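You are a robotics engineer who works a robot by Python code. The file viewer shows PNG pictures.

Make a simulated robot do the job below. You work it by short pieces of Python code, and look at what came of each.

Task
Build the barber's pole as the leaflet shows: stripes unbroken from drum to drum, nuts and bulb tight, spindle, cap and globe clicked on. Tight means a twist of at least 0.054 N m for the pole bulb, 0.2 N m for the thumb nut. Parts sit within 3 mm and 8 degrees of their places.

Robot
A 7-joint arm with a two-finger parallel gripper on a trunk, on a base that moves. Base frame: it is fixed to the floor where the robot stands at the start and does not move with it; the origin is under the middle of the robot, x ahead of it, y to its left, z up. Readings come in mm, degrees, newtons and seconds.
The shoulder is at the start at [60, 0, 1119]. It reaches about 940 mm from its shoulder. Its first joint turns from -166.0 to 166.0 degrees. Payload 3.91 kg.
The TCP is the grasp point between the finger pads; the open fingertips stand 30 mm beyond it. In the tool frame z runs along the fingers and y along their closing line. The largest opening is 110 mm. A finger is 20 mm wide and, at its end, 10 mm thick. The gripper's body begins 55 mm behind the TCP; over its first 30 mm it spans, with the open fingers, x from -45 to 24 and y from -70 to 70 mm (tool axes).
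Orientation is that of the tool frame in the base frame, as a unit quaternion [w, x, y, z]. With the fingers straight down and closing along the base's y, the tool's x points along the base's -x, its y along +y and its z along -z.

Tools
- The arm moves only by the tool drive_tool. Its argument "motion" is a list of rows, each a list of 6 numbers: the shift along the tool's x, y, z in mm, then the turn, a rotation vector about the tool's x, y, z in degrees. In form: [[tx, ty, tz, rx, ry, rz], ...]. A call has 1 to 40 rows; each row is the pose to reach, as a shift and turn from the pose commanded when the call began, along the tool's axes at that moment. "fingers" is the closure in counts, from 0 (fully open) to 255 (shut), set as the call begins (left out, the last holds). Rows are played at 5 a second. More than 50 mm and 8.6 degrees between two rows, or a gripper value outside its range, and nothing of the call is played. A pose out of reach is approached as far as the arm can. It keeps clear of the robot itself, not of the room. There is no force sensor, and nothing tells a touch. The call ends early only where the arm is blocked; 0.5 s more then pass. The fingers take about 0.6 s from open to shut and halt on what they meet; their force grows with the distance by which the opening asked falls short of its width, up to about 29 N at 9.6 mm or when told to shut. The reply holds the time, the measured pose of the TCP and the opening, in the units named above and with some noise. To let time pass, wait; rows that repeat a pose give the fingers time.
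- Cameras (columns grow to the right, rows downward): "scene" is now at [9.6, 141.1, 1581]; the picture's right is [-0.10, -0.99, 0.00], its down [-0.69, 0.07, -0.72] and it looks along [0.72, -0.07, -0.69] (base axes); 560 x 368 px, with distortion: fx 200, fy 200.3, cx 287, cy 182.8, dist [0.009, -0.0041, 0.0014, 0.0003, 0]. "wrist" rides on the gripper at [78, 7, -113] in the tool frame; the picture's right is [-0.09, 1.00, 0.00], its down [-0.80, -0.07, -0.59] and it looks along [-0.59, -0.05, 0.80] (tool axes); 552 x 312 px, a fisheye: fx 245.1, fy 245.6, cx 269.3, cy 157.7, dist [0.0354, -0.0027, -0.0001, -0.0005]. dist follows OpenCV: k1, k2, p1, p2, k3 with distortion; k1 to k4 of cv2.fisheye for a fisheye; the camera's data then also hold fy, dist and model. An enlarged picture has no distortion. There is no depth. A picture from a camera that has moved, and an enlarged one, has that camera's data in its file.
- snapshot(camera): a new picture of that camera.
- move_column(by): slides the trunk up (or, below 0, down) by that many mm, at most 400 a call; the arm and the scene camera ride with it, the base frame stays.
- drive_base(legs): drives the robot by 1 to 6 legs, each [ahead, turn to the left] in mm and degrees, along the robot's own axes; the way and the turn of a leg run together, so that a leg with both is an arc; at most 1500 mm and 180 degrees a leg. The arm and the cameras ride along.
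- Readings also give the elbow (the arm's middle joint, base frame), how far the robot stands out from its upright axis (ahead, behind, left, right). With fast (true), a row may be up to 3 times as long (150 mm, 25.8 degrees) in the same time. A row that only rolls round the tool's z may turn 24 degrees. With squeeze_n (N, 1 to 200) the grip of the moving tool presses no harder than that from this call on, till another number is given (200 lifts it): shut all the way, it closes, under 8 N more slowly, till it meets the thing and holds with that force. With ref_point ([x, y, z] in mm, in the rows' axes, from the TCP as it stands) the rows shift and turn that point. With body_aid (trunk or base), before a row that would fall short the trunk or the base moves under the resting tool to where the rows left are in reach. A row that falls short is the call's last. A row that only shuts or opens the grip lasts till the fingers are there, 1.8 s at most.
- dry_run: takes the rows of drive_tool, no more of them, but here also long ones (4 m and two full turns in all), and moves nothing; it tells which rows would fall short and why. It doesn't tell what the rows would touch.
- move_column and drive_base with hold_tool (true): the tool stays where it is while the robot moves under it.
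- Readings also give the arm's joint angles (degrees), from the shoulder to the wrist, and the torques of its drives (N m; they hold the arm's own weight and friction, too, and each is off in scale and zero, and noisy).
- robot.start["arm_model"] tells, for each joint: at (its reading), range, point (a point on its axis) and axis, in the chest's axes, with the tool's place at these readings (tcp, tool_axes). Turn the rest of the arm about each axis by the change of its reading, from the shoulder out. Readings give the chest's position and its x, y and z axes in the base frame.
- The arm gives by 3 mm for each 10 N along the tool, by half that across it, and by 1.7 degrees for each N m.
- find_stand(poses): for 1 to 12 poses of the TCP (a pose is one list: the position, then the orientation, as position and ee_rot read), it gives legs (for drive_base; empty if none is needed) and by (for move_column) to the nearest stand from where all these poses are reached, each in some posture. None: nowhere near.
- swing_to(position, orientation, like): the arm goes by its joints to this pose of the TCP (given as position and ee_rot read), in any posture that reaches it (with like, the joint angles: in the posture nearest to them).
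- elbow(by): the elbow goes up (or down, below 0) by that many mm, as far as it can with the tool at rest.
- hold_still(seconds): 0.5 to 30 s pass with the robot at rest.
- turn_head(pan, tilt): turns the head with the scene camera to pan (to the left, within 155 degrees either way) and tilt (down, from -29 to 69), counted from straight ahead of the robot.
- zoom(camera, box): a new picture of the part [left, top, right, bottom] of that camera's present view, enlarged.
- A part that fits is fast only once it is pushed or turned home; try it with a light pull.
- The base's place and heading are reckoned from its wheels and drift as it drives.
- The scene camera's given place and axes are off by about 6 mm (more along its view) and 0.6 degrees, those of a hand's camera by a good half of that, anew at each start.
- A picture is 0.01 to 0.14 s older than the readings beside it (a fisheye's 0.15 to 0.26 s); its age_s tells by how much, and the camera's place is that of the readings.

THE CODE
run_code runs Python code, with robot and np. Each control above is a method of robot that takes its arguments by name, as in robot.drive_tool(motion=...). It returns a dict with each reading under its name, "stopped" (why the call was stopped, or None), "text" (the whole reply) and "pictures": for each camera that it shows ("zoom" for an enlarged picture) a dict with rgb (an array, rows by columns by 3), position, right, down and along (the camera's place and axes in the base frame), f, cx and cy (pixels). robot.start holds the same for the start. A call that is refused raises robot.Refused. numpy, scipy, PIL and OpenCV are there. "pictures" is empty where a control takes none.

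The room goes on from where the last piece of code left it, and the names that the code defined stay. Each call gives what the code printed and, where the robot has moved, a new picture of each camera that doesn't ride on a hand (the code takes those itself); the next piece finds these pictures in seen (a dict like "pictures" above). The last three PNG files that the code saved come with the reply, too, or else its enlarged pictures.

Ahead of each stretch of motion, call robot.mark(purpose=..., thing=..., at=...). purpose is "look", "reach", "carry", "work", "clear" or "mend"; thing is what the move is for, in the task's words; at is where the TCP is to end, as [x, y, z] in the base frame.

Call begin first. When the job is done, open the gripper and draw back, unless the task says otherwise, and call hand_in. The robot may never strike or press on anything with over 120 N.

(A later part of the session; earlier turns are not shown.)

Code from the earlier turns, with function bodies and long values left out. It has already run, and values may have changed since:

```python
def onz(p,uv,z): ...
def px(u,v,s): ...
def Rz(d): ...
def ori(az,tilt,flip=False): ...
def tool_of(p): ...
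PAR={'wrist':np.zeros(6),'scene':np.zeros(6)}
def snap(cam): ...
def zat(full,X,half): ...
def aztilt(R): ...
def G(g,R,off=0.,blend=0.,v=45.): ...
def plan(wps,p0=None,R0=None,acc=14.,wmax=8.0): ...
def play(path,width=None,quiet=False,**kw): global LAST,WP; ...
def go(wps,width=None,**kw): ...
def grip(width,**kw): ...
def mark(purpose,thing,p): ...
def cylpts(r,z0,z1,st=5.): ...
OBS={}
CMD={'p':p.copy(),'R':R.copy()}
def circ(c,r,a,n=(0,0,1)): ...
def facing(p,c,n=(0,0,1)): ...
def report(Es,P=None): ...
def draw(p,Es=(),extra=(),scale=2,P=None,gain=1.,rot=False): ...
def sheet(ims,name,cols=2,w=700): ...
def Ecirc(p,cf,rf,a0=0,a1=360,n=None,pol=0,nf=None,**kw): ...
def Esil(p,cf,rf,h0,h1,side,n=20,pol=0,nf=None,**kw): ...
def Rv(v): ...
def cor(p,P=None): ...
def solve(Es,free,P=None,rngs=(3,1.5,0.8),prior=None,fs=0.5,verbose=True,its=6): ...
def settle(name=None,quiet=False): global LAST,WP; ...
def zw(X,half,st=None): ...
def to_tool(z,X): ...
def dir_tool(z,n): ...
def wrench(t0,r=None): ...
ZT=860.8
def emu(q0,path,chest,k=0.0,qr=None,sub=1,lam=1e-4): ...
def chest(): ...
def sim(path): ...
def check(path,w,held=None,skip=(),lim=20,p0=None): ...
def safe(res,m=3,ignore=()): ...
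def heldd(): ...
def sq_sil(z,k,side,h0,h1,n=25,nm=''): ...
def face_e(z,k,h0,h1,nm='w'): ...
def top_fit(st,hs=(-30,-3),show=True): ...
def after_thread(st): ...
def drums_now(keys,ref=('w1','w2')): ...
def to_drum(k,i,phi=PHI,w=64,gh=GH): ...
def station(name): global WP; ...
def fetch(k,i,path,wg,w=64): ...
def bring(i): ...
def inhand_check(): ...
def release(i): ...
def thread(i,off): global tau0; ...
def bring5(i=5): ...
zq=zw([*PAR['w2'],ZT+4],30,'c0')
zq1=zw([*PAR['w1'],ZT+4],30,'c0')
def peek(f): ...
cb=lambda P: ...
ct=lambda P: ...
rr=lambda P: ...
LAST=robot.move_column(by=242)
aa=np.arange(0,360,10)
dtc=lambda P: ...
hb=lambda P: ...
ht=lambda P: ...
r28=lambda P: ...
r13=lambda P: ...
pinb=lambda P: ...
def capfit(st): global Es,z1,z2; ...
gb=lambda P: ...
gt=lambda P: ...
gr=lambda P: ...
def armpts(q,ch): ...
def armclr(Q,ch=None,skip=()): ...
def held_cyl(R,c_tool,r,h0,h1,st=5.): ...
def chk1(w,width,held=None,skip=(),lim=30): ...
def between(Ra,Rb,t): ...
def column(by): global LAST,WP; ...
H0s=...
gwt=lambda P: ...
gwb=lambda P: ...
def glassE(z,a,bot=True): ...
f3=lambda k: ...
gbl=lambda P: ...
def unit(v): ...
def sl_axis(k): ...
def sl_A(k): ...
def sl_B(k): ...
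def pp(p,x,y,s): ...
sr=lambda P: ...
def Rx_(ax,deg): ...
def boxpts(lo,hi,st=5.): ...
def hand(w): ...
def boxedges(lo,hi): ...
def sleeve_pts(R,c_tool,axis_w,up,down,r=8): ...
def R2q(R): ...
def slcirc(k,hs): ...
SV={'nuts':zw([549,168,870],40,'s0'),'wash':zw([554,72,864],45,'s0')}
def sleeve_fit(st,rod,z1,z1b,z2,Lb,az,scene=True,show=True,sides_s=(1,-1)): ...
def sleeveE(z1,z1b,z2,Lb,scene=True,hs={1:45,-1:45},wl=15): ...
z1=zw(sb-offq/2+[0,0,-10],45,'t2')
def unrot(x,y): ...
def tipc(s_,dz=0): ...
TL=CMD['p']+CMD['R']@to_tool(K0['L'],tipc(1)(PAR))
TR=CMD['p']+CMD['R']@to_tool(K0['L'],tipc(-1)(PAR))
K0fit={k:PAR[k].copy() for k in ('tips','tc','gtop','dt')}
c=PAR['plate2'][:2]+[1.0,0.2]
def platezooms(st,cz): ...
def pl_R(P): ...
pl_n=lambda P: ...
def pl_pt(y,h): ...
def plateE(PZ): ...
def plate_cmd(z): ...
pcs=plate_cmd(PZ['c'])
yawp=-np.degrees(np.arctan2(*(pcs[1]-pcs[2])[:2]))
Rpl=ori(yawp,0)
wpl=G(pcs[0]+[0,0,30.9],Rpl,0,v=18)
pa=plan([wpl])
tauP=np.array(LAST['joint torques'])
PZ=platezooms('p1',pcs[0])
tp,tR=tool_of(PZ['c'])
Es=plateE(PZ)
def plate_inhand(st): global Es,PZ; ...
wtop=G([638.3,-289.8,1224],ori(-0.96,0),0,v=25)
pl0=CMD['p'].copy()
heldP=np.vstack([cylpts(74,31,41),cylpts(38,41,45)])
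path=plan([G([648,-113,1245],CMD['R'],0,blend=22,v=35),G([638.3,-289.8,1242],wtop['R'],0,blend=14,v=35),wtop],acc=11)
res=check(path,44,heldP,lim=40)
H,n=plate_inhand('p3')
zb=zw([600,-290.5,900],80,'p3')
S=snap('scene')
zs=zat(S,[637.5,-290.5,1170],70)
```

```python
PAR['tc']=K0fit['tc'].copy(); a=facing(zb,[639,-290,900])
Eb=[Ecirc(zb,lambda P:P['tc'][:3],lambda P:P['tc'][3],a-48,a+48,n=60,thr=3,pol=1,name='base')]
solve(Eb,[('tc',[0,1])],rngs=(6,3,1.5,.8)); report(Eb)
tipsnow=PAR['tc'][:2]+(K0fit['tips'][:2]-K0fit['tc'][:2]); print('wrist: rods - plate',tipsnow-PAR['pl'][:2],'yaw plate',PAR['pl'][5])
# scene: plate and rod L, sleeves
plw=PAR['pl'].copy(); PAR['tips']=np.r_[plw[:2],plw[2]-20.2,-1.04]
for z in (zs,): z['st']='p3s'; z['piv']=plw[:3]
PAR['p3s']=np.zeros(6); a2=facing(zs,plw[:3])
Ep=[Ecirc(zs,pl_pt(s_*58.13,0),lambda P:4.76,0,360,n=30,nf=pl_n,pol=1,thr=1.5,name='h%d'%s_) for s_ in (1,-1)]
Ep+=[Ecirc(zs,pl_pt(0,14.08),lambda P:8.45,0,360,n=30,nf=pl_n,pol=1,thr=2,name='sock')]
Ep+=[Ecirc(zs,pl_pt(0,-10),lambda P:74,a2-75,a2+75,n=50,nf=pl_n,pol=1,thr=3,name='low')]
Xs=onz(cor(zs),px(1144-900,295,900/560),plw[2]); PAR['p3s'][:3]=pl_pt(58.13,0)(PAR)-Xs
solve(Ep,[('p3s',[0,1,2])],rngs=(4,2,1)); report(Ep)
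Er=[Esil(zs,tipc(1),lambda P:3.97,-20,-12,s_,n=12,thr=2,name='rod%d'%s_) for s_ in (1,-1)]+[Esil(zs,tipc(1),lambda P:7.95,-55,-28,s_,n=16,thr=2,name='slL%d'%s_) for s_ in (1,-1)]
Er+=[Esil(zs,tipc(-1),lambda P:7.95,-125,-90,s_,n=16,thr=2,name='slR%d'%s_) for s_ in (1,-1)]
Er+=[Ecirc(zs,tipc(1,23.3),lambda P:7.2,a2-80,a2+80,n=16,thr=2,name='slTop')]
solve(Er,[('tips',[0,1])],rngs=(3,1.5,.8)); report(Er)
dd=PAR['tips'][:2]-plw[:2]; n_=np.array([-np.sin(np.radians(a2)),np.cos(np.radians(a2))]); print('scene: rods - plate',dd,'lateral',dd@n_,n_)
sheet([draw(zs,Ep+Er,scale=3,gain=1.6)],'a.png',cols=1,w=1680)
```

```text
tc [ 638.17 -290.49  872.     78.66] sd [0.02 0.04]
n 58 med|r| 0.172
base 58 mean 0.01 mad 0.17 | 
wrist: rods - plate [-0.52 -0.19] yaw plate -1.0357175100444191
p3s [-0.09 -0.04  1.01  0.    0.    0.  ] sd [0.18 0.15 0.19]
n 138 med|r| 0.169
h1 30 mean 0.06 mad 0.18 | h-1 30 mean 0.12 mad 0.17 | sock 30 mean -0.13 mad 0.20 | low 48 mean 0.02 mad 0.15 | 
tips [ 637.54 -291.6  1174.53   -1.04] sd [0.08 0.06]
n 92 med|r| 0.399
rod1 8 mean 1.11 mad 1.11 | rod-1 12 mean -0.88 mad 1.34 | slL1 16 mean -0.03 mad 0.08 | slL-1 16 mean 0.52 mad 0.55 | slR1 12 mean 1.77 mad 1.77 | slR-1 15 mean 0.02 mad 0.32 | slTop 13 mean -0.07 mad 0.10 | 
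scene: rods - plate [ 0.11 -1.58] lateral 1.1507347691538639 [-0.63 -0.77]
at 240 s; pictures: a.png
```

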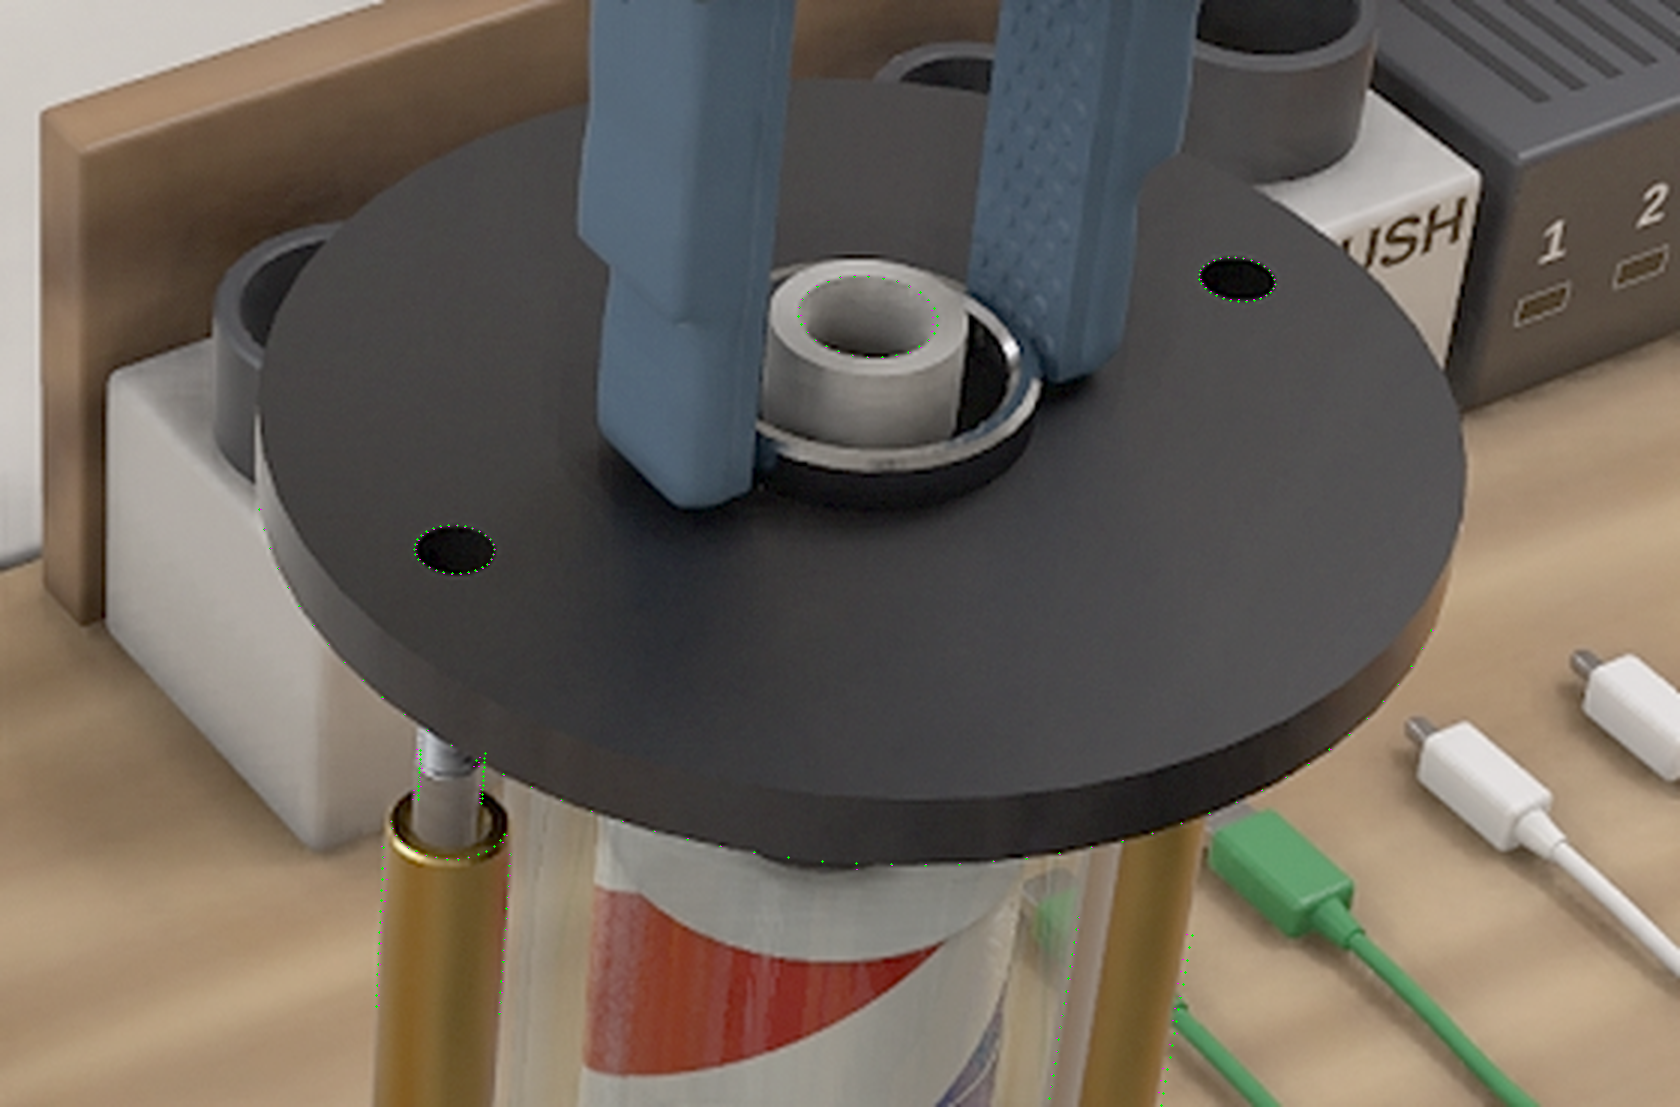

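```python
tauP=np.array(LAST['joint torques']); pq=CMD['p']+[-0.45,-0.35,0]
go([G(pq+[0,0,-6],CMD['R'],0,blend=2,v=6),G(pq+[0,0,-15],CMD['R'],0,v=4)]); print(wrench(tauP))
H,n=plate_inhand('p4'); S=snap('scene'); zs=zat(S,[637.5,-290.5,1165],70)
sheet([draw(PZ['L'],gain=1.5),draw(PZ['R'],gain=1.5),draw(zs,gain=1.4)],'a.png',cols=3,w=600)
```

```text
t 241.4 rows 4 tcp [ 638.11 -290.87 1209.24] azt [-1.1   0.32 -0.16] err [ 0.26 -0.72  0.24] [-0.16  0.28 -0.14] grip 43.5 
   q [24.1, 22.4, 32.3, 90.1, -12.7, 71.4, -13.0] tau [-0.57, -16.72, 2.86, -9.37, 0.06, -0.11, 0.09] trunk 11.0
(array([-1.01,  0.05,  0.09]), array([ 0.02, -0.1 ,  0.07]))
rim 75 mean 0.00 mad 0.22 | holeL 34 mean -0.01 mad 0.16 | holeR 40 mean 0.01 mad 0.21 | sock 40 mean -0.07 mad 0.12 | 
[array([ 0.01, -0.05, 31.02]), array([ 0.04, 58.08, 30.96]), array([ -0.01, -58.18,  31.08])] [-0.03 -0.06]
at 241 s; pictures: scene, a.png
```

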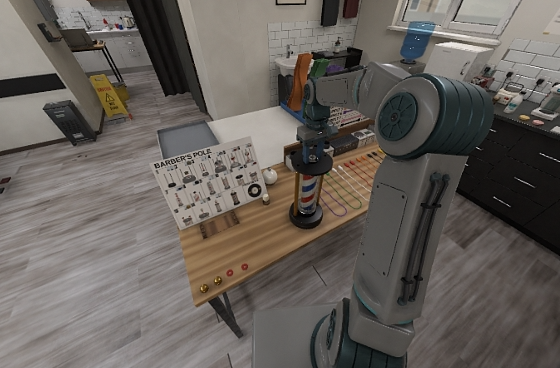

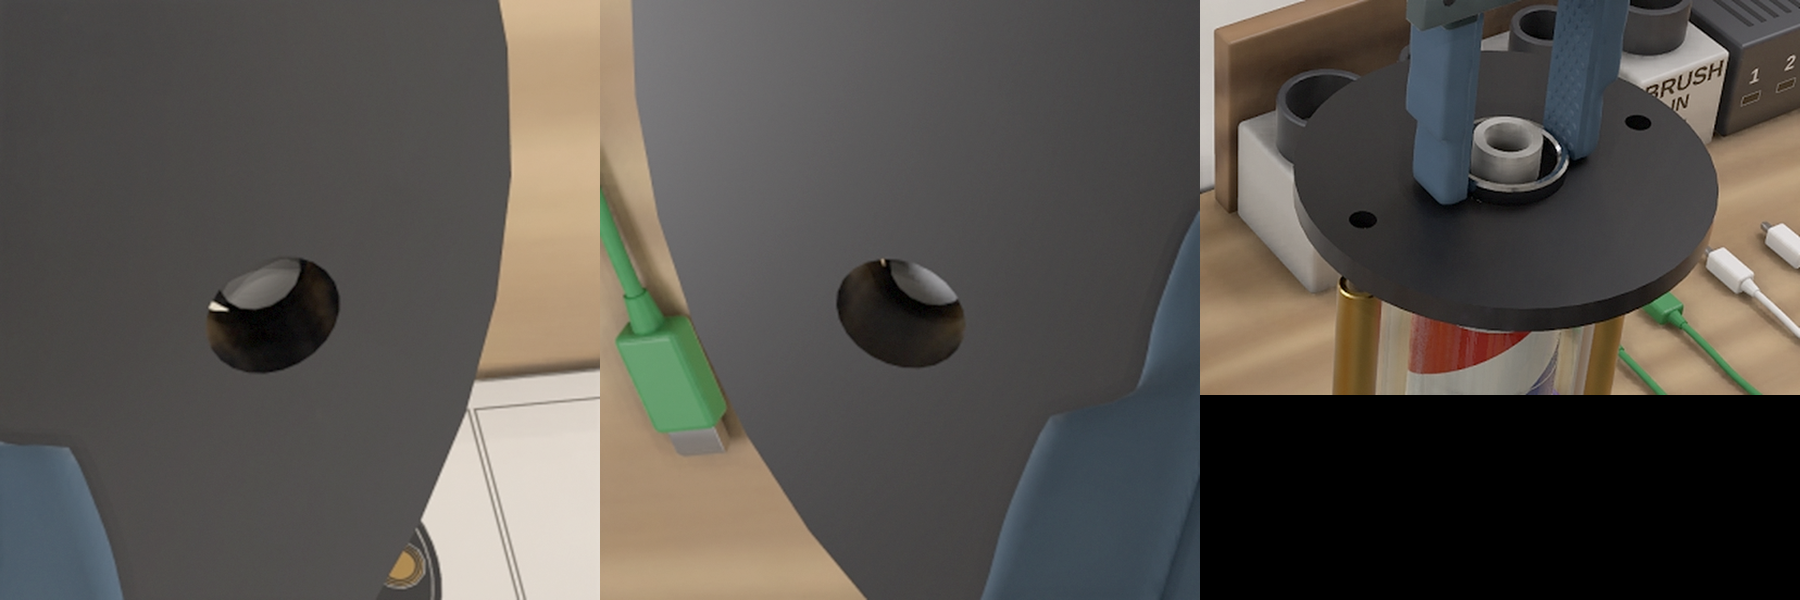

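```python
go([G(pq+[0,0,-27],CMD['R'],0,v=7),G(pq+[0,0,-35],CMD['R'],0,v=3)]); print(wrench(tauP))
H,n=plate_inhand('p5'); S=snap('scene'); zs=zat(S,[637.5,-290.5,1155],70)
tp,tR=tool_of(PZ['L']); PAR['tips']=np.r_[PAR['pl'][:2],PAR['pl'][2]+13.2,-1.04]
for k in 'LR': PZ[k+'2']=zw(tipc(1 if k=='L' else -1)(PAR)-[0,0,5],20,'p5')
ex=[circ(tipc(s_)(PAR),3,aa) for s_ in (1,-1)]
sheet([draw(PZ['L2'],[],ex,gain=1.5),draw(PZ['R2'],[],ex,gain=1.5),draw(zs,gain=1.4)],'a.png',cols=2,w=900)
```

```text
t 242.7 rows 5 tcp [ 636.79 -290.3  1192.1 ] azt [-1.09  0.27 -0.14] err [-1.06 -0.15  3.1 ] [-0.14  0.24 -0.13] grip 43.5 
   q [23.9, 23.1, 31.9, 92.1, -13.1, 68.7, -12.6] tau [-1.11, -14.21, 2.23, -6.71, 0.02, 0.04, 0.09] trunk 11.0
(array([ 0.26, -1.14,  6.81]), array([ 0.27, -0.02,  0.07]))
rim 74 mean 0.00 mad 0.16 | holeL 37 mean 4.40 mad 5.26 | holeR 36 mean 1.69 mad 3.61 | sock 40 mean -0.01 mad 0.13 | 
[array([-0.02, -0.07, 31.03]), array([-0.34, 58.06, 30.98]), array([  0.29, -58.2 ,  31.07])] [ 0.18 -0.04]
at 243 s; pictures: scene, a.png
```

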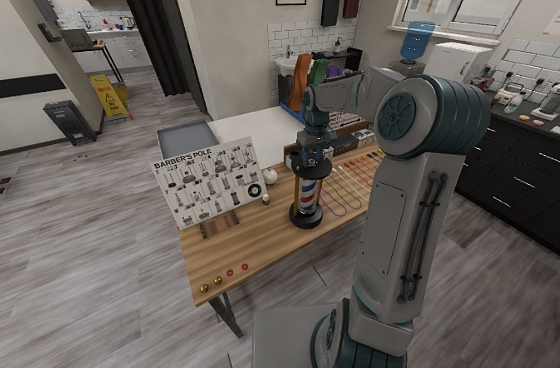

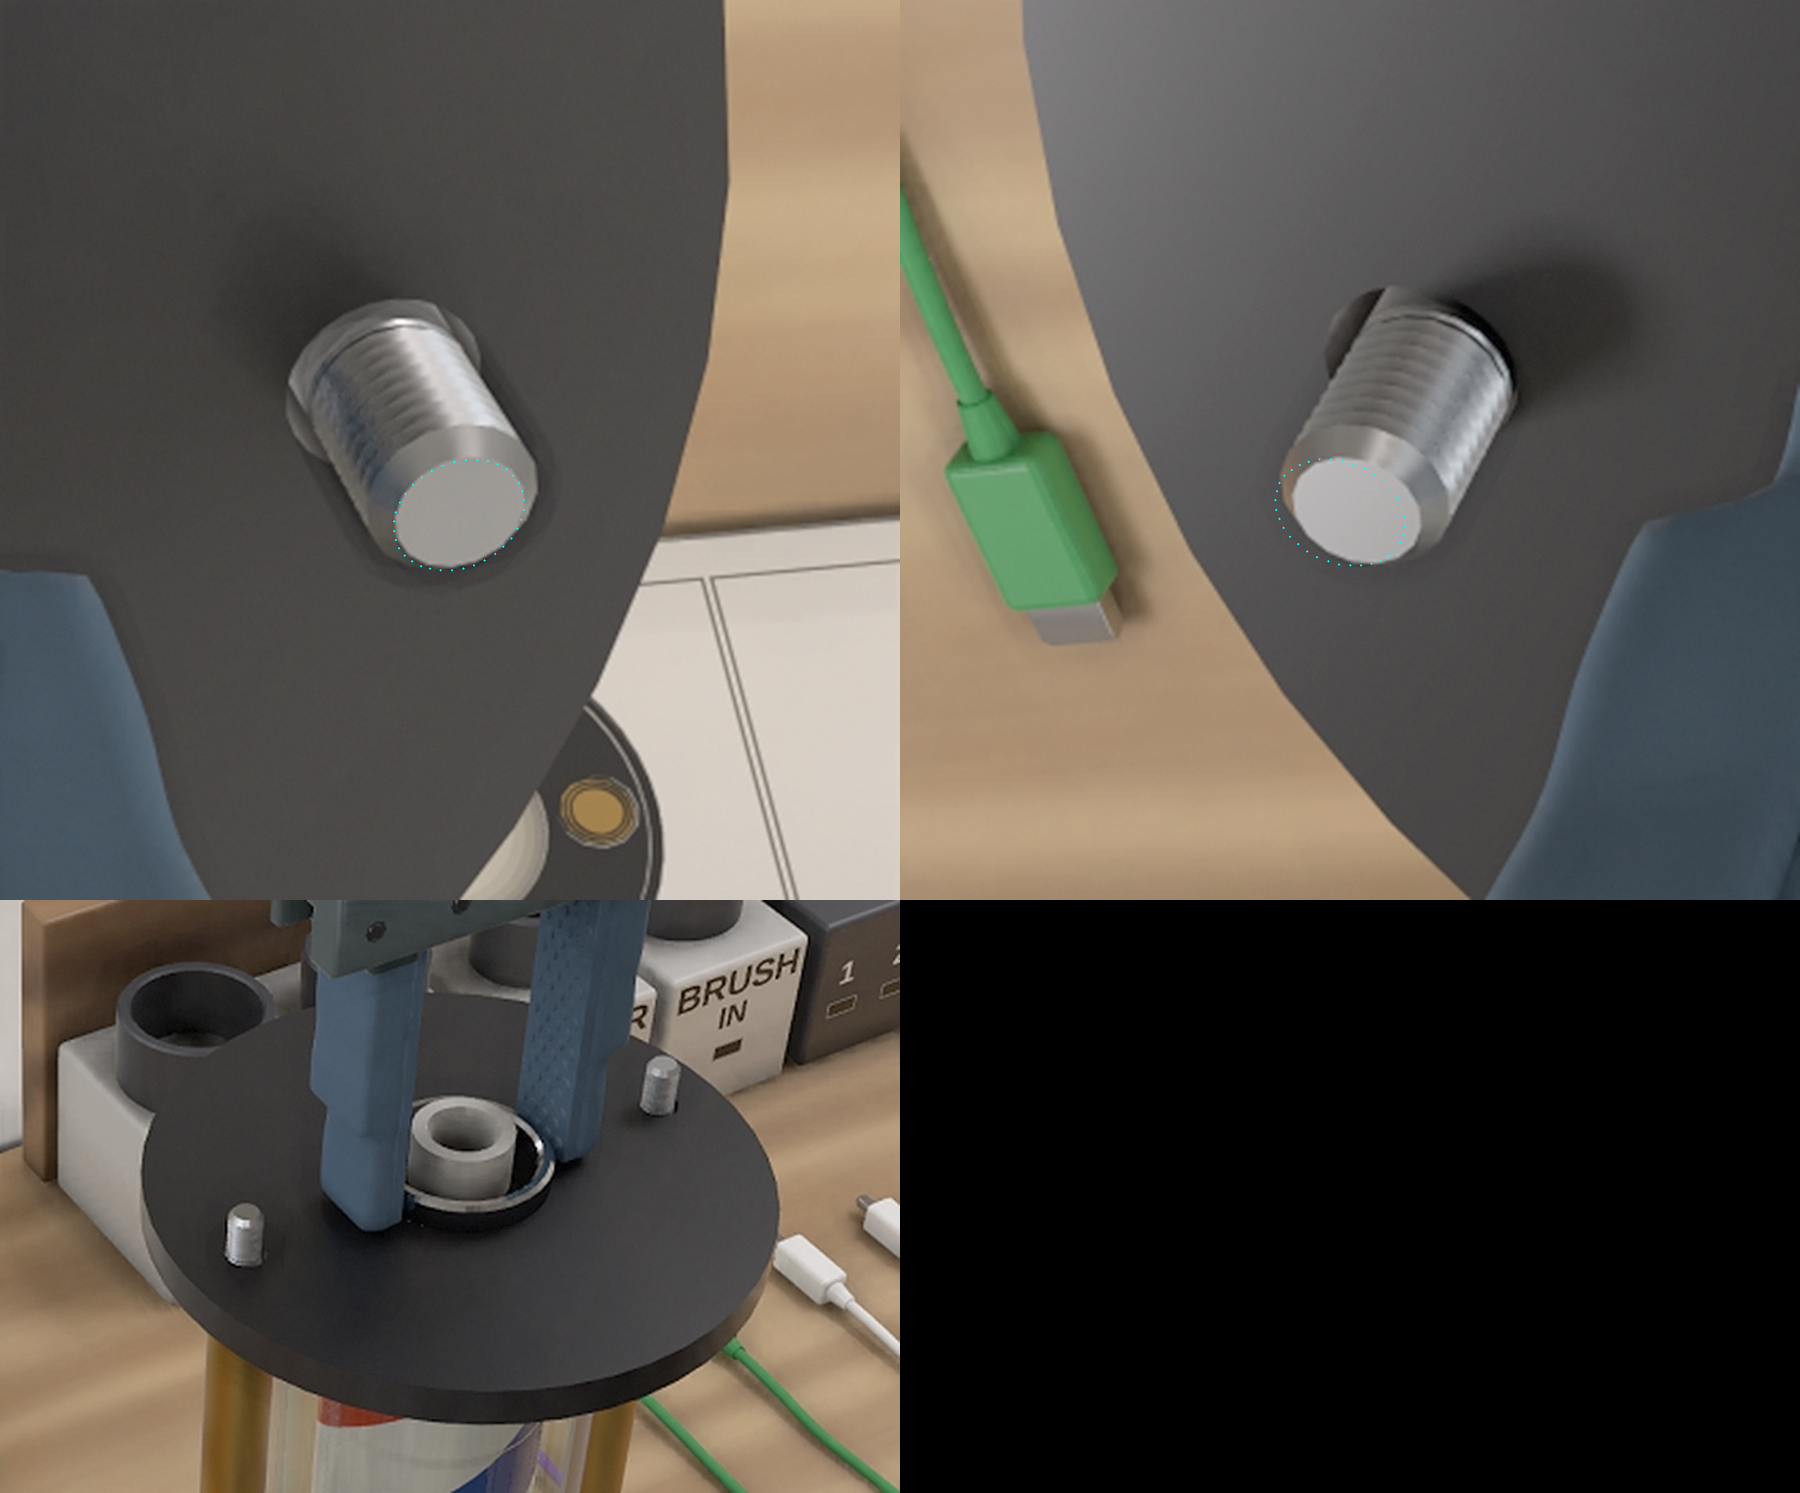

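```python
PAR['tips'][1]+=0.4; PAR['tips'][2]-=0.5
Es=[Ecirc(PZ[k+'2'],tipc(s_),lambda P:P['tipd'][1],0,360,n=40,thr=2,pol=-1,name='tip'+k) for k,s_ in (('L',1),('R',-1))]
solve(Es,['tips'],rngs=(6,3,1.5,.8)); report(Es); print('tips - plate top',PAR['tips'][:3]-PAR['pl'][:3])
PAR['wa']=np.array([551.2,44.0,ZT]); PAR['wb']=np.array([557.2,99.4,ZT]); PAR['wd']=np.array([11.,4.0,4.9,.5])
def washE(p,k,nm,hole=True):
    a=facing(p,PAR[k]); top=lambda P:P[k]+[0,0,P['wd'][1]]
    Es=[Ecirc(p,lambda P:P[k]+[0,0,P['wd'][1]-P['wd'][3]],lambda P:P['wd'][0],a+110,a+250,n=24,thr=2,name=nm+'far'),
        Ecirc(p,lambda P:P[k]+[0,0,P['wd'][3]],lambda P:P['wd'][0],a-70,a+70,n=24,thr=2,name=nm+'near')]
    if hole: Es+=[Ecirc(p,top,lambda P:P['wd'][2],a-70,a+70,n=14,thr=2,pol=1,name=nm+'hole')]
    return Es
views=[(H0s['wash'],'s'),(SV['wash'],'sv'),(zq,'q'),(zq1,'q1')]
Es=washE(H0s['wash'],'wa','s')+washE(H0s['wash'],'wb','s')+washE(SV['wash'],'wa','sv')+washE(SV['wash'],'wb','sv')+washE(zq,'wa','q')+washE(zq1,'wb','q1')
for st_ in ('s0',): PAR[st_]=np.zeros(6)
solve(Es,[('wa',[0,1]),('wb',[0,1]),('wd',[0,1,2]),('s0',[0,1,2]),('c0',[0,1])],rngs=(10,5,2.5,1)); report(Es)
sheet([draw(p,Es) for p,_ in views],'a.png',w=800)
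```

```text
tips [ 637.11 -290.11 1173.37   -0.97] sd [0.01 0.01 0.02 0.01]
n 78 med|r| 0.163
tipL 38 mean -0.17 mad 0.21 | tipR 40 mean 0.00 mad 0.15 | 
tips - plate top [ 0.43  0.34 12.29]
wa [552.1   43.51 860.8 ] sd [0.03 0.03]
wb [558.3   99.77 860.8 ] sd [0.03 0.03]
wd [12.29  0.58  4.91  0.5 ] sd [0.02 0.05 0.02]
s0 [ 3.7  -2.86 -3.49  0.    0.    0.  ] sd [0.35 0.32 0.19]
c0 [-1.78 -2.51  0.    0.    0.    0.  ] sd [0.03 0.03]
n 360 med|r| 0.639
sfar 24 mean 0.23 mad 0.26 | snear 24 mean -0.07 mad 0.68 | shole 14 mean 0.46 mad 0.50 | sfar 24 mean 0.68 mad 0.68 | snear 24 mean 0.20 mad 0.36 | shole 14 mean 0.05 mad 0.50 | svfar 24 mean -0.01 mad 0.22 | svnear 24 mean 0.05 mad 0.39 | svhole 14 mean -1.22 mad 1.22 | svfar 24 mean -0.58 mad 0.68 | svnear 24 mean -0.60 mad 0.90 | svhole 14 mean -0.18 mad 0.26 | qfar 12 mean 4.33 mad 4.33 | qnear 24 mean -0.39 mad 1.10 | qhole 14 mean -2.06 mad 2.46 | q1far 24 mean -0.21 mad 0.21 | q1near 24 mean 4.54 mad 4.54 | q1hole 14 mean 0.16 mad 0.49 |
at 243 s; pictures: a.png
```

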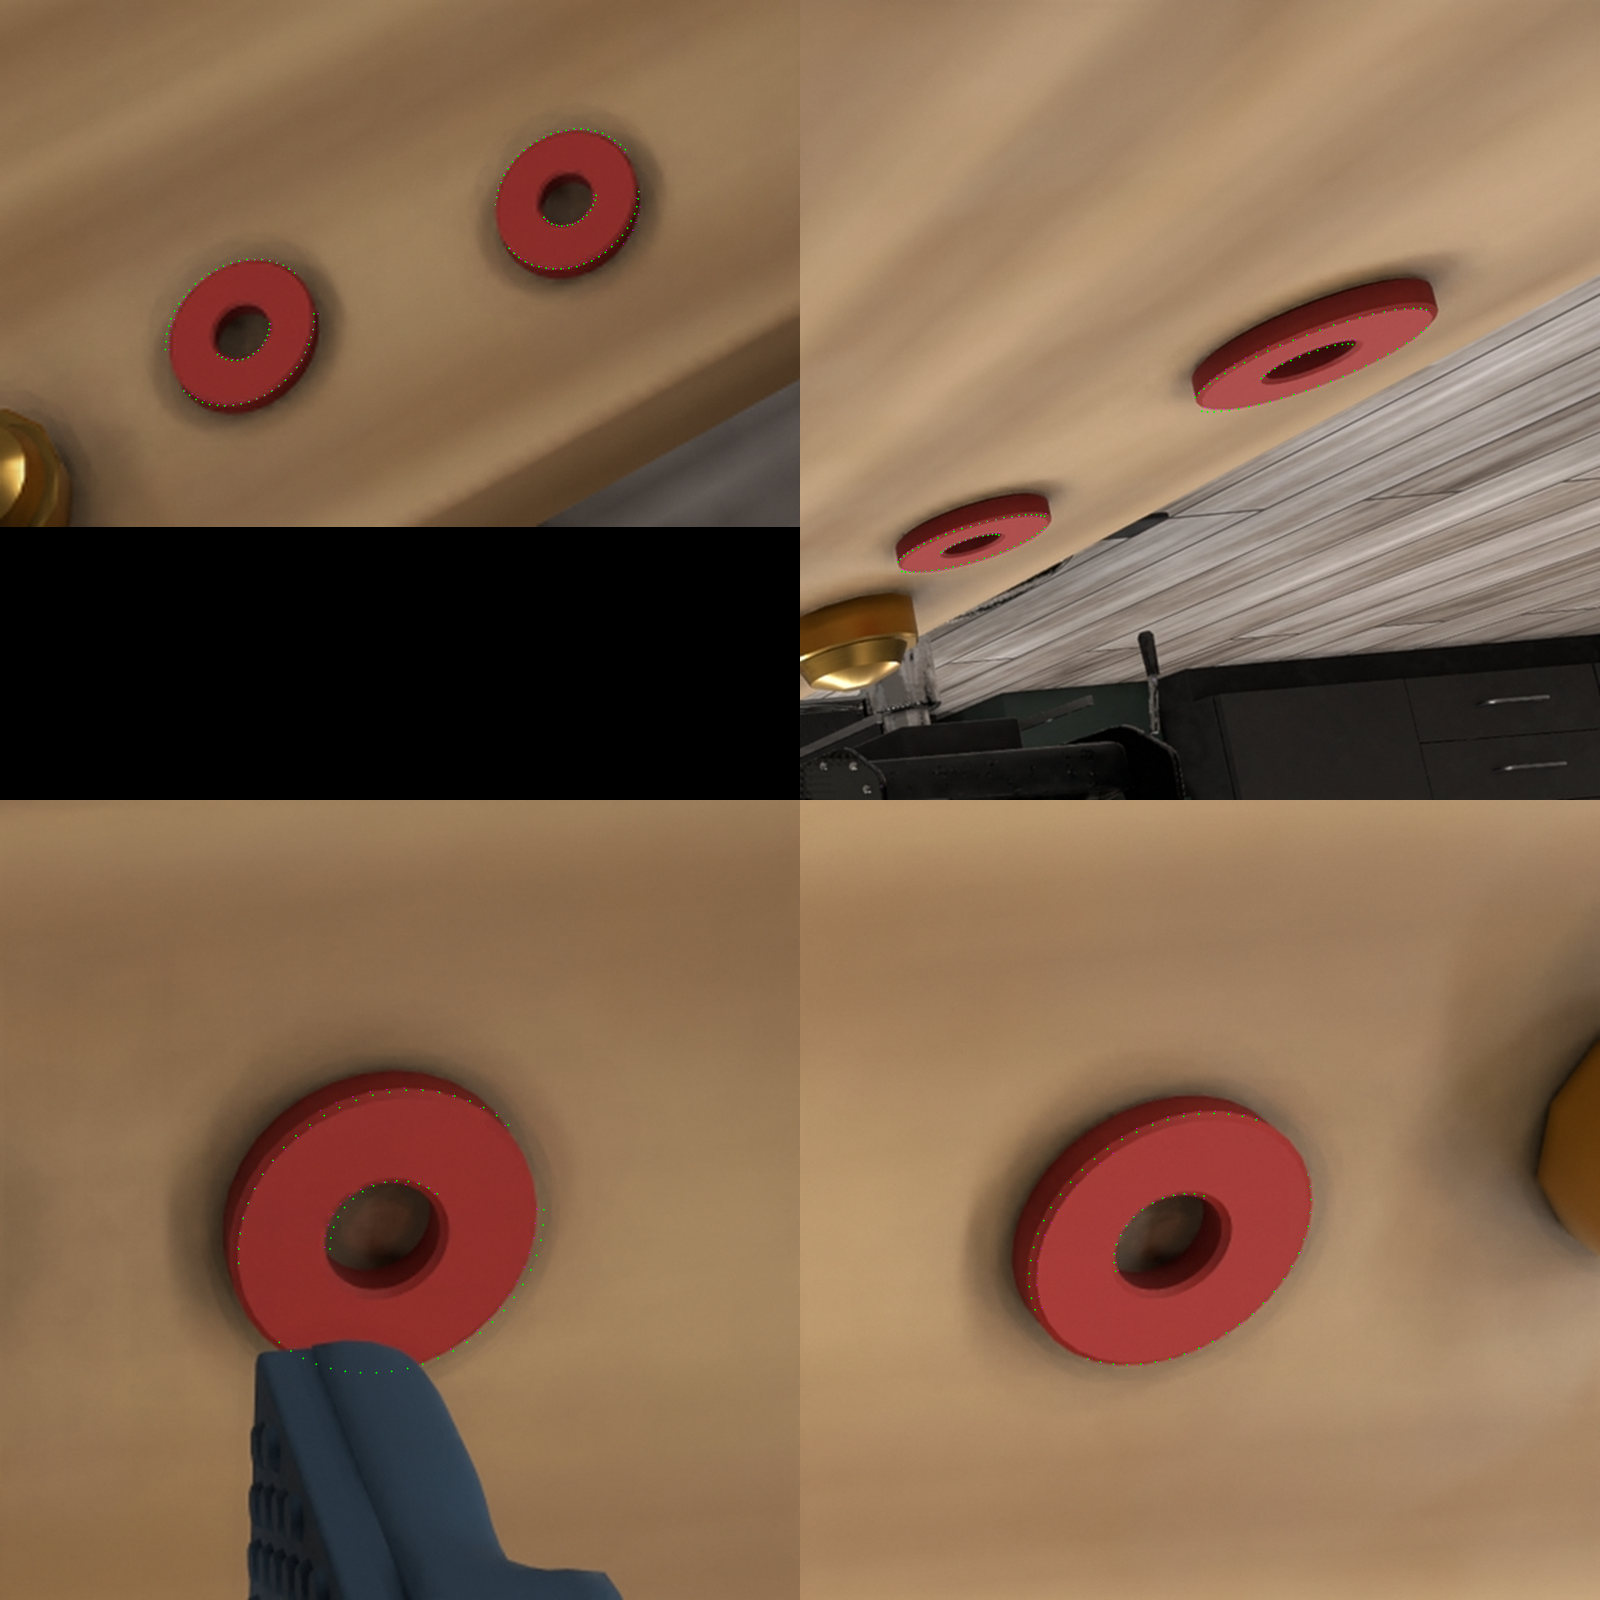

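```python
def outline_fit(p,k,nm): return washE(p,k,nm,hole=False)
def redimg(p):
    q=dict(p); a=p['rgb'].astype(float); v=np.clip(255-400*((a[...,0]-a[...,1])/(a[...,0]+a[...,1]+10)),0,255)
    q['rgb']=np.repeat(v[...,None],3,2).astype(np.uint8)
    for k in list(q):
        if k.startswith('_') and k!='_tool': q.pop(k)
    return q
print([k for k in zq if k not in ('rgb',)])
RV=[redimg(p) for p,_ in views]
PAR['wa']=np.array([551.2,43.8,ZT]); PAR['wb']=np.array([557.2,99.6,ZT]); PAR['wd']=np.array([12.1,3.6,4.9,.5]); PAR['s0']=np.zeros(6); PAR['c0']=np.zeros(6)
Es=outline_fit(RV[0],'wa','s')+outline_fit(RV[0],'wb','s')+outline_fit(RV[1],'wa','sv')+outline_fit(RV[1],'wb','sv')+outline_fit(RV[2],'wa','q')+outline_fit(RV[3],'wb','q1')
for e in Es: e.pol=1
solve(Es,[('wa',[0,1]),('wb',[0,1]),('wd',[0,1]),('s0',[0,1,2]),('c0',[0,1])],rngs=(10,5,2.5,1)); report(Es)
sheet([draw(p,Es) for p in RV],'a.png',w=700)
```

```text
['position', 'right', 'down', 'along', 'f', 'cx', 'cy', 'age_s', 'cam', 'raw', 'R0', 'mask', 'st', 'piv', 'fl']
wa [545.79  43.17 860.8 ] sd [0.04 0.07]
wb [552.67 101.81 860.8 ] sd [0.05 0.06]
wd [7.85 6.8  4.9  0.5 ] sd [0.03 0.07]
s0 [ 2.27 -5.17  5.5   0.    0.    0.  ] sd [0.56 0.55 0.31]
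c0 [-1.7  -0.66  0.    0.    0.    0.  ] sd [0.04 0.07]
n 184 med|r| 0.816
sfar 14 mean 0.83 mad 0.83 | snear 19 mean -0.15 mad 0.93 | sfar 9 mean 0.31 mad 0.52 | snear 13 mean 0.14 mad 0.68 | svfar 16 mean -0.10 mad 0.70 | svnear 21 mean -0.32 mad 0.39 | svfar 15 mean 0.26 mad 0.27 | svnear 24 mean 0.04 mad 0.72 | qfar 14 mean 1.64 mad 1.64 | qnear 19 mean -0.87 mad 1.78 | q1far 14 mean -2.25 mad 3.75 | q1near 6 mean -0.41 mad 1.28 |
at 243 s; pictures: a.png
```

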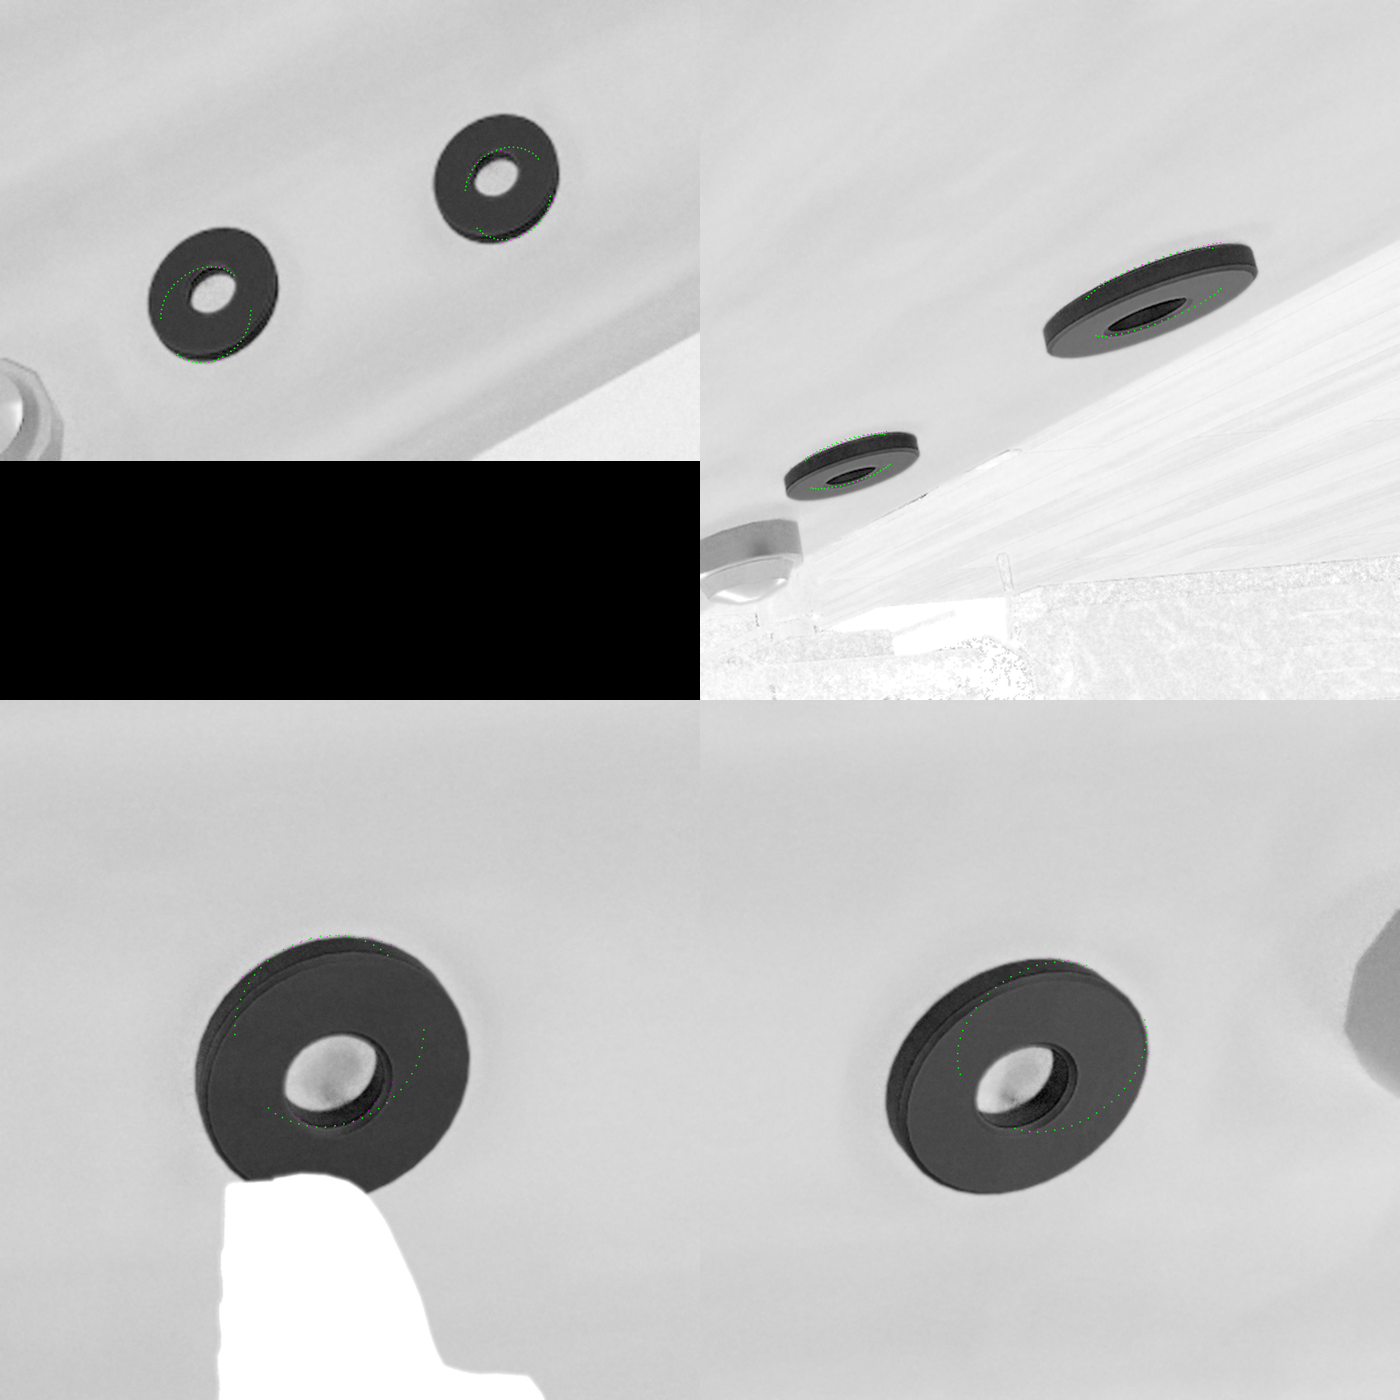

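```python
def redimg(p):
    q=dict(p); a=p['rgb'].astype(float); v=np.clip(255-400*((a[...,0]-a[...,1])/(a[...,0]+a[...,1]+10)),0,255)
    q['rgb']=np.repeat(np.clip(v,90,200)[...,None],3,2).astype(np.uint8); q.pop('fl',None)
    return q
RV=[redimg(p) for p,_ in views]
PAR['wa']=np.array([551.2,43.8,ZT]); PAR['wb']=np.array([557.2,99.6,ZT]); PAR['wd']=np.array([12.1,3.6,4.9,.5]); PAR['s0']=np.zeros(6); PAR['c0']=np.zeros(6)
Es=outline_fit(RV[0],'wa','s')+outline_fit(RV[0],'wb','s')+outline_fit(RV[1],'wa','sv')+outline_fit(RV[1],'wb','sv')+outline_fit(RV[2],'wa','q')+outline_fit(RV[3],'wb','q1')
for e in Es: e.pol=1
solve(Es,[('wa',[0,1]),('wb',[0,1]),('wd',[0,1]),('s0',[0,1,2]),('c0',[0,1])],rngs=(3,2,1,.6)); report(Es)
sheet([draw(p,Es) for p in RV],'a.png',w=700)
```

```text
wa [550.08  43.89 860.8 ] sd [0.02 0.02]
wb [556.18  99.37 860.8 ] sd [0.02 0.02]
wd [11.93  5.24  4.9   0.5 ] sd [0.01 0.04]
s0 [-2.59  1.76 -1.05  0.    0.    0.  ] sd [0.32 0.31 0.18]
c0 [-1.69 -0.56  0.    0.    0.    0.  ] sd [0.02 0.03]
n 275 med|r| 0.195
sfar 24 mean 0.01 mad 0.08 | snear 24 mean 0.16 mad 0.17 | sfar 24 mean 0.17 mad 0.23 | snear 24 mean -0.01 mad 0.10 | svfar 24 mean 0.15 mad 0.21 | svnear 24 mean -0.19 mad 0.37 | svfar 24 mean -0.28 mad 0.36 | svnear 24 mean 0.14 mad 0.16 | qfar 11 mean -0.14 mad 0.14 | qnear 24 mean -0.24 mad 0.24 | q1far 24 mean 0.01 mad 0.19 | q1near 24 mean 0.19 mad 0.20 |
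at 243 s; pictures: a.png
```

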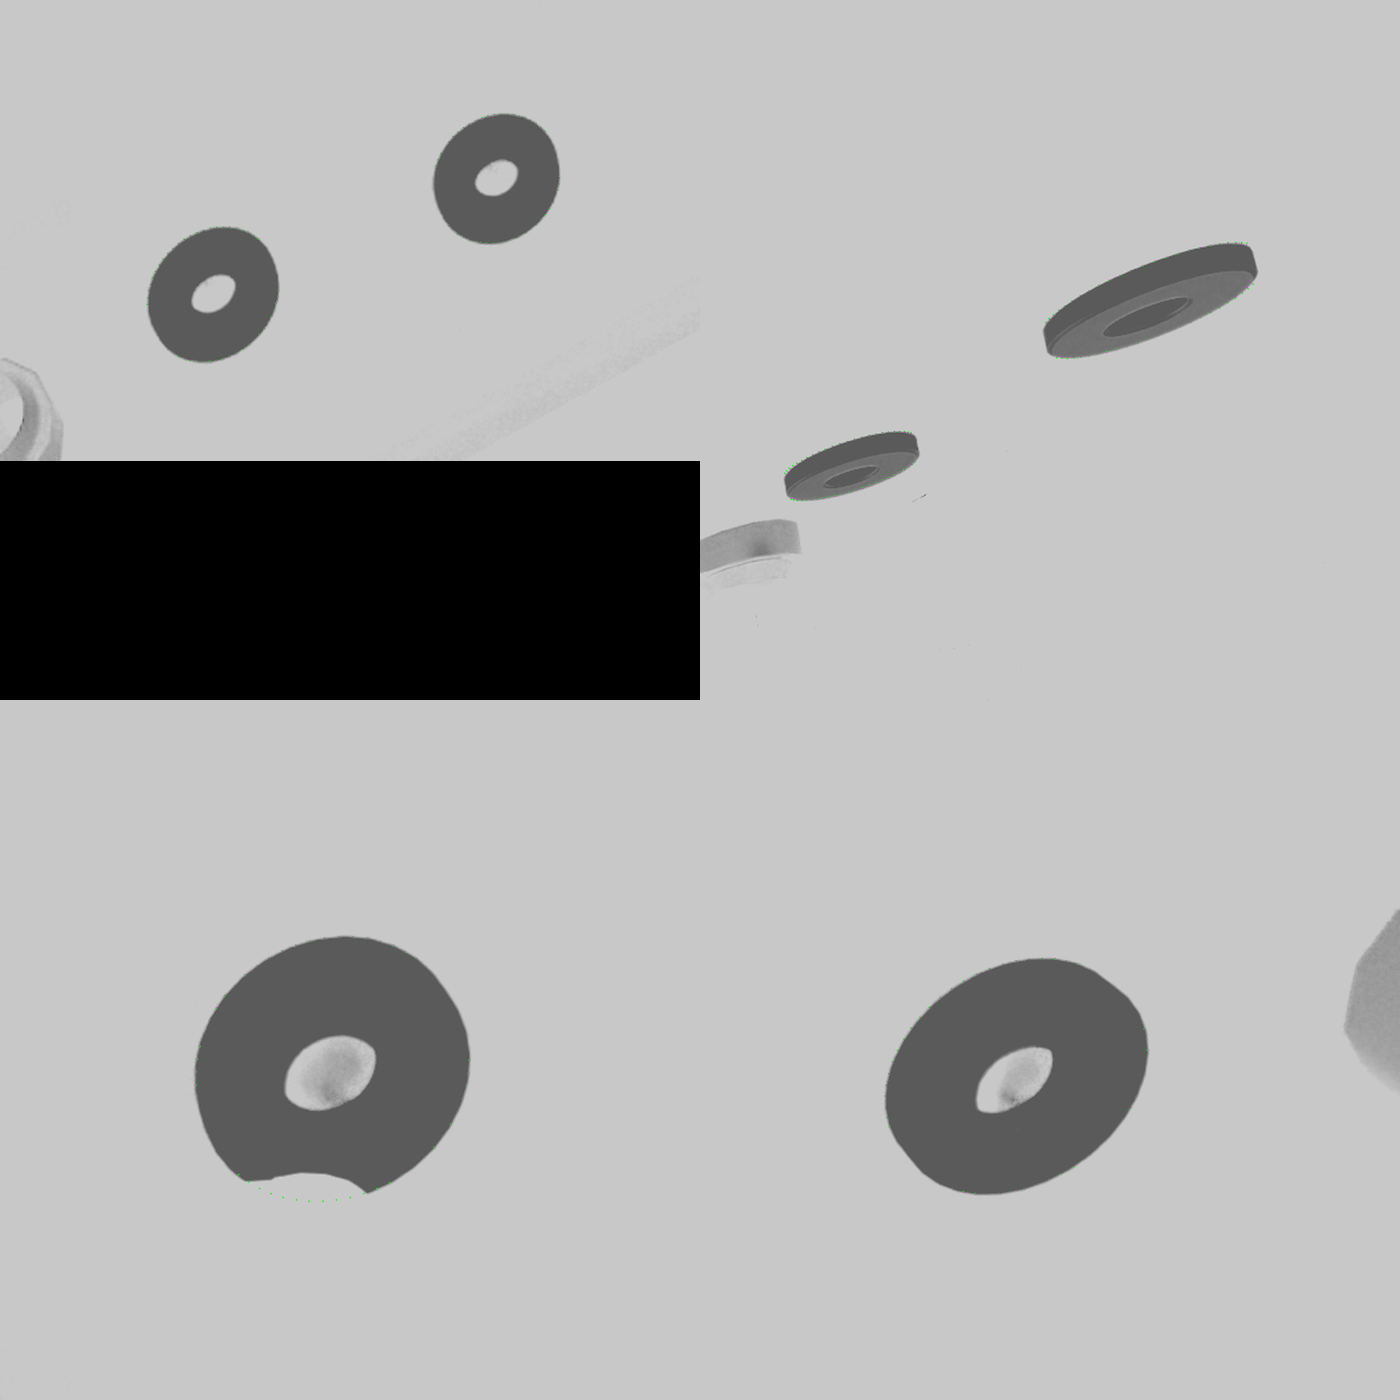

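```python
PAR['s0']=np.zeros(6); PAR['c0']=np.zeros(6); PAR['wd']=np.array([11.95,5.1,4.9,.5])
PLC=np.array([637.9,-290.1]); ZPL=1160.3   # plate top in commanded frame
OBS['plate']=('cyl',PLC[0],PLC[1],74,1150,ZPL); OBS['ring']=('cyl',PLC[0],PLC[1],21.8,1150,ZPL+6); OBS['socket']=('cyl',PLC[0],PLC[1],12,1150,ZPL+14.1)
OBS['rodL']=('cyl',TL[0]-.3,TL[1]-.2,4,ZT,1173); OBS['rodR']=('cyl',TR[0]-.3,TR[1]-.2,4,ZT,1173)
OBS['w2']=('cyl',551.8,44.4,12,ZT,ZT+5); OBS['w1']=('cyl',557.9,99.9,12,ZT,ZT+5)
R0=ori(0,0); p0=CMD['p']
wpre=G([551.8,44.4,ZT+30+32],R0,0,v=40)
wps=[G(p0+[-5,0,42],CMD['R'],0,blend=20,v=30),G([570,-110,1205],R0,0,blend=80),G([552,40,1020],R0,0,blend=60),wpre]
path=plan(wps); res=check(path,53,lim=40); Q=emu(LAST['joint angles'],path,chest()); print(sim(path),armclr(Q)); safe(res,3)
mark('clear','top plate',wps[0])
grip(53)
mark('reach','red washer',np.array([551.8,44.4,891.7]))
play(path)
settle('w0')
def washer_meas(st,c):
    global z1,Es
    z1=zw(np.r_[c,ZT+3],26,st); zr=redimg(z1); PAR['wa']=np.r_[c,ZT]+(tool_of(z1)[0]-CMD['p'])
    Es=outline_fit(zr,'wa','w')
    for e in Es: e.pol=1
    solve(Es,['wa'],rngs=(3,2,1,.6)); report(Es)
    X=CMD['p']+CMD['R']@to_tool(z1,PAR['wa'])
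    PAR['wa'][2]=ZT+(tool_of(z1)[0]-CMD['p'])[2]; solve(Es,[('wa',[0,1])],rngs=(1,.6),verbose=False)
    X2=CMD['p']+CMD['R']@to_tool(z1,PAR['wa']); print('free z',X,'on table',X2)
    sheet([draw(z1),draw(zr,Es)],'a.png',w=700); return X2
Xw=washer_meas('w0',[551.8,44.4])
```

```text
rows 16 clear: fing-ring 5.3@0, fing-plate 8.6@0, fing-socket 14.5@0, fing-rodR 17.5@0, fing-rodL 17.8@0, fing-glass 18.6@0, fing-slvL 22.8@0, fing-slvR 23.1@0, fing-w1 27.9@15, fing-captop 30.0@0, fing-w2 30.6@15, fing-table 32.0@15, fing-spindle 36.5@0
q [-22.  37.  24. 127. -39.  23.  54.] dq 9 margin 20 [((170, 0), 'socket'), ((177, 0), 'rodL'), ((177, 0), 'rodR')]
t 243.3 rows 1 tcp [ 638.22 -290.27 1190.25] azt [-1.08  0.11  0.03] err [ 0.37 -0.12  1.25] [ 0.03  0.11 -0.12] grip 53.7 
   q [24.0, 23.1, 31.9, 92.3, -13.0, 68.4, -12.7] tau [-0.42, -14.77, 2.67, -7.4, -0.03, -0.18, 0.01] trunk 11.0
t 247.0 rows 16 tcp [551.18  42.93 922.82] azt [-0.21  0.14  0.13] err [-0.62 -1.47  0.02] [ 0.13  0.05 -0.21] grip 53.7 
   q [-22.7, 36.7, 23.3, 127.0, -37.1, 22.8, 52.4] tau [-0.71, -16.88, 2.68, -4.19, 0.06, -0.08, 0.05] trunk 11.0
settled tcp [551.09  42.66 923.05] azt [-0.18  0.12  0.11] err [-0.71 -1.74  0.25] [ 0.11  0.03 -0.18] read-cam [ 0.2   0.71 -0.55] grip 53.7
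wa [551.18  43.01 861.67] sd [0.05 0.01 0.11]
n 48 med|r| 0.118
wfar 24 mean -0.00 mad 0.15 | wnear 24 mean 0.03 mad 0.09 | 
free z [551.92  44.62 861.42] on table [552.2   44.59 860.8 ]
at 247 s; pictures: scene, a.png
```

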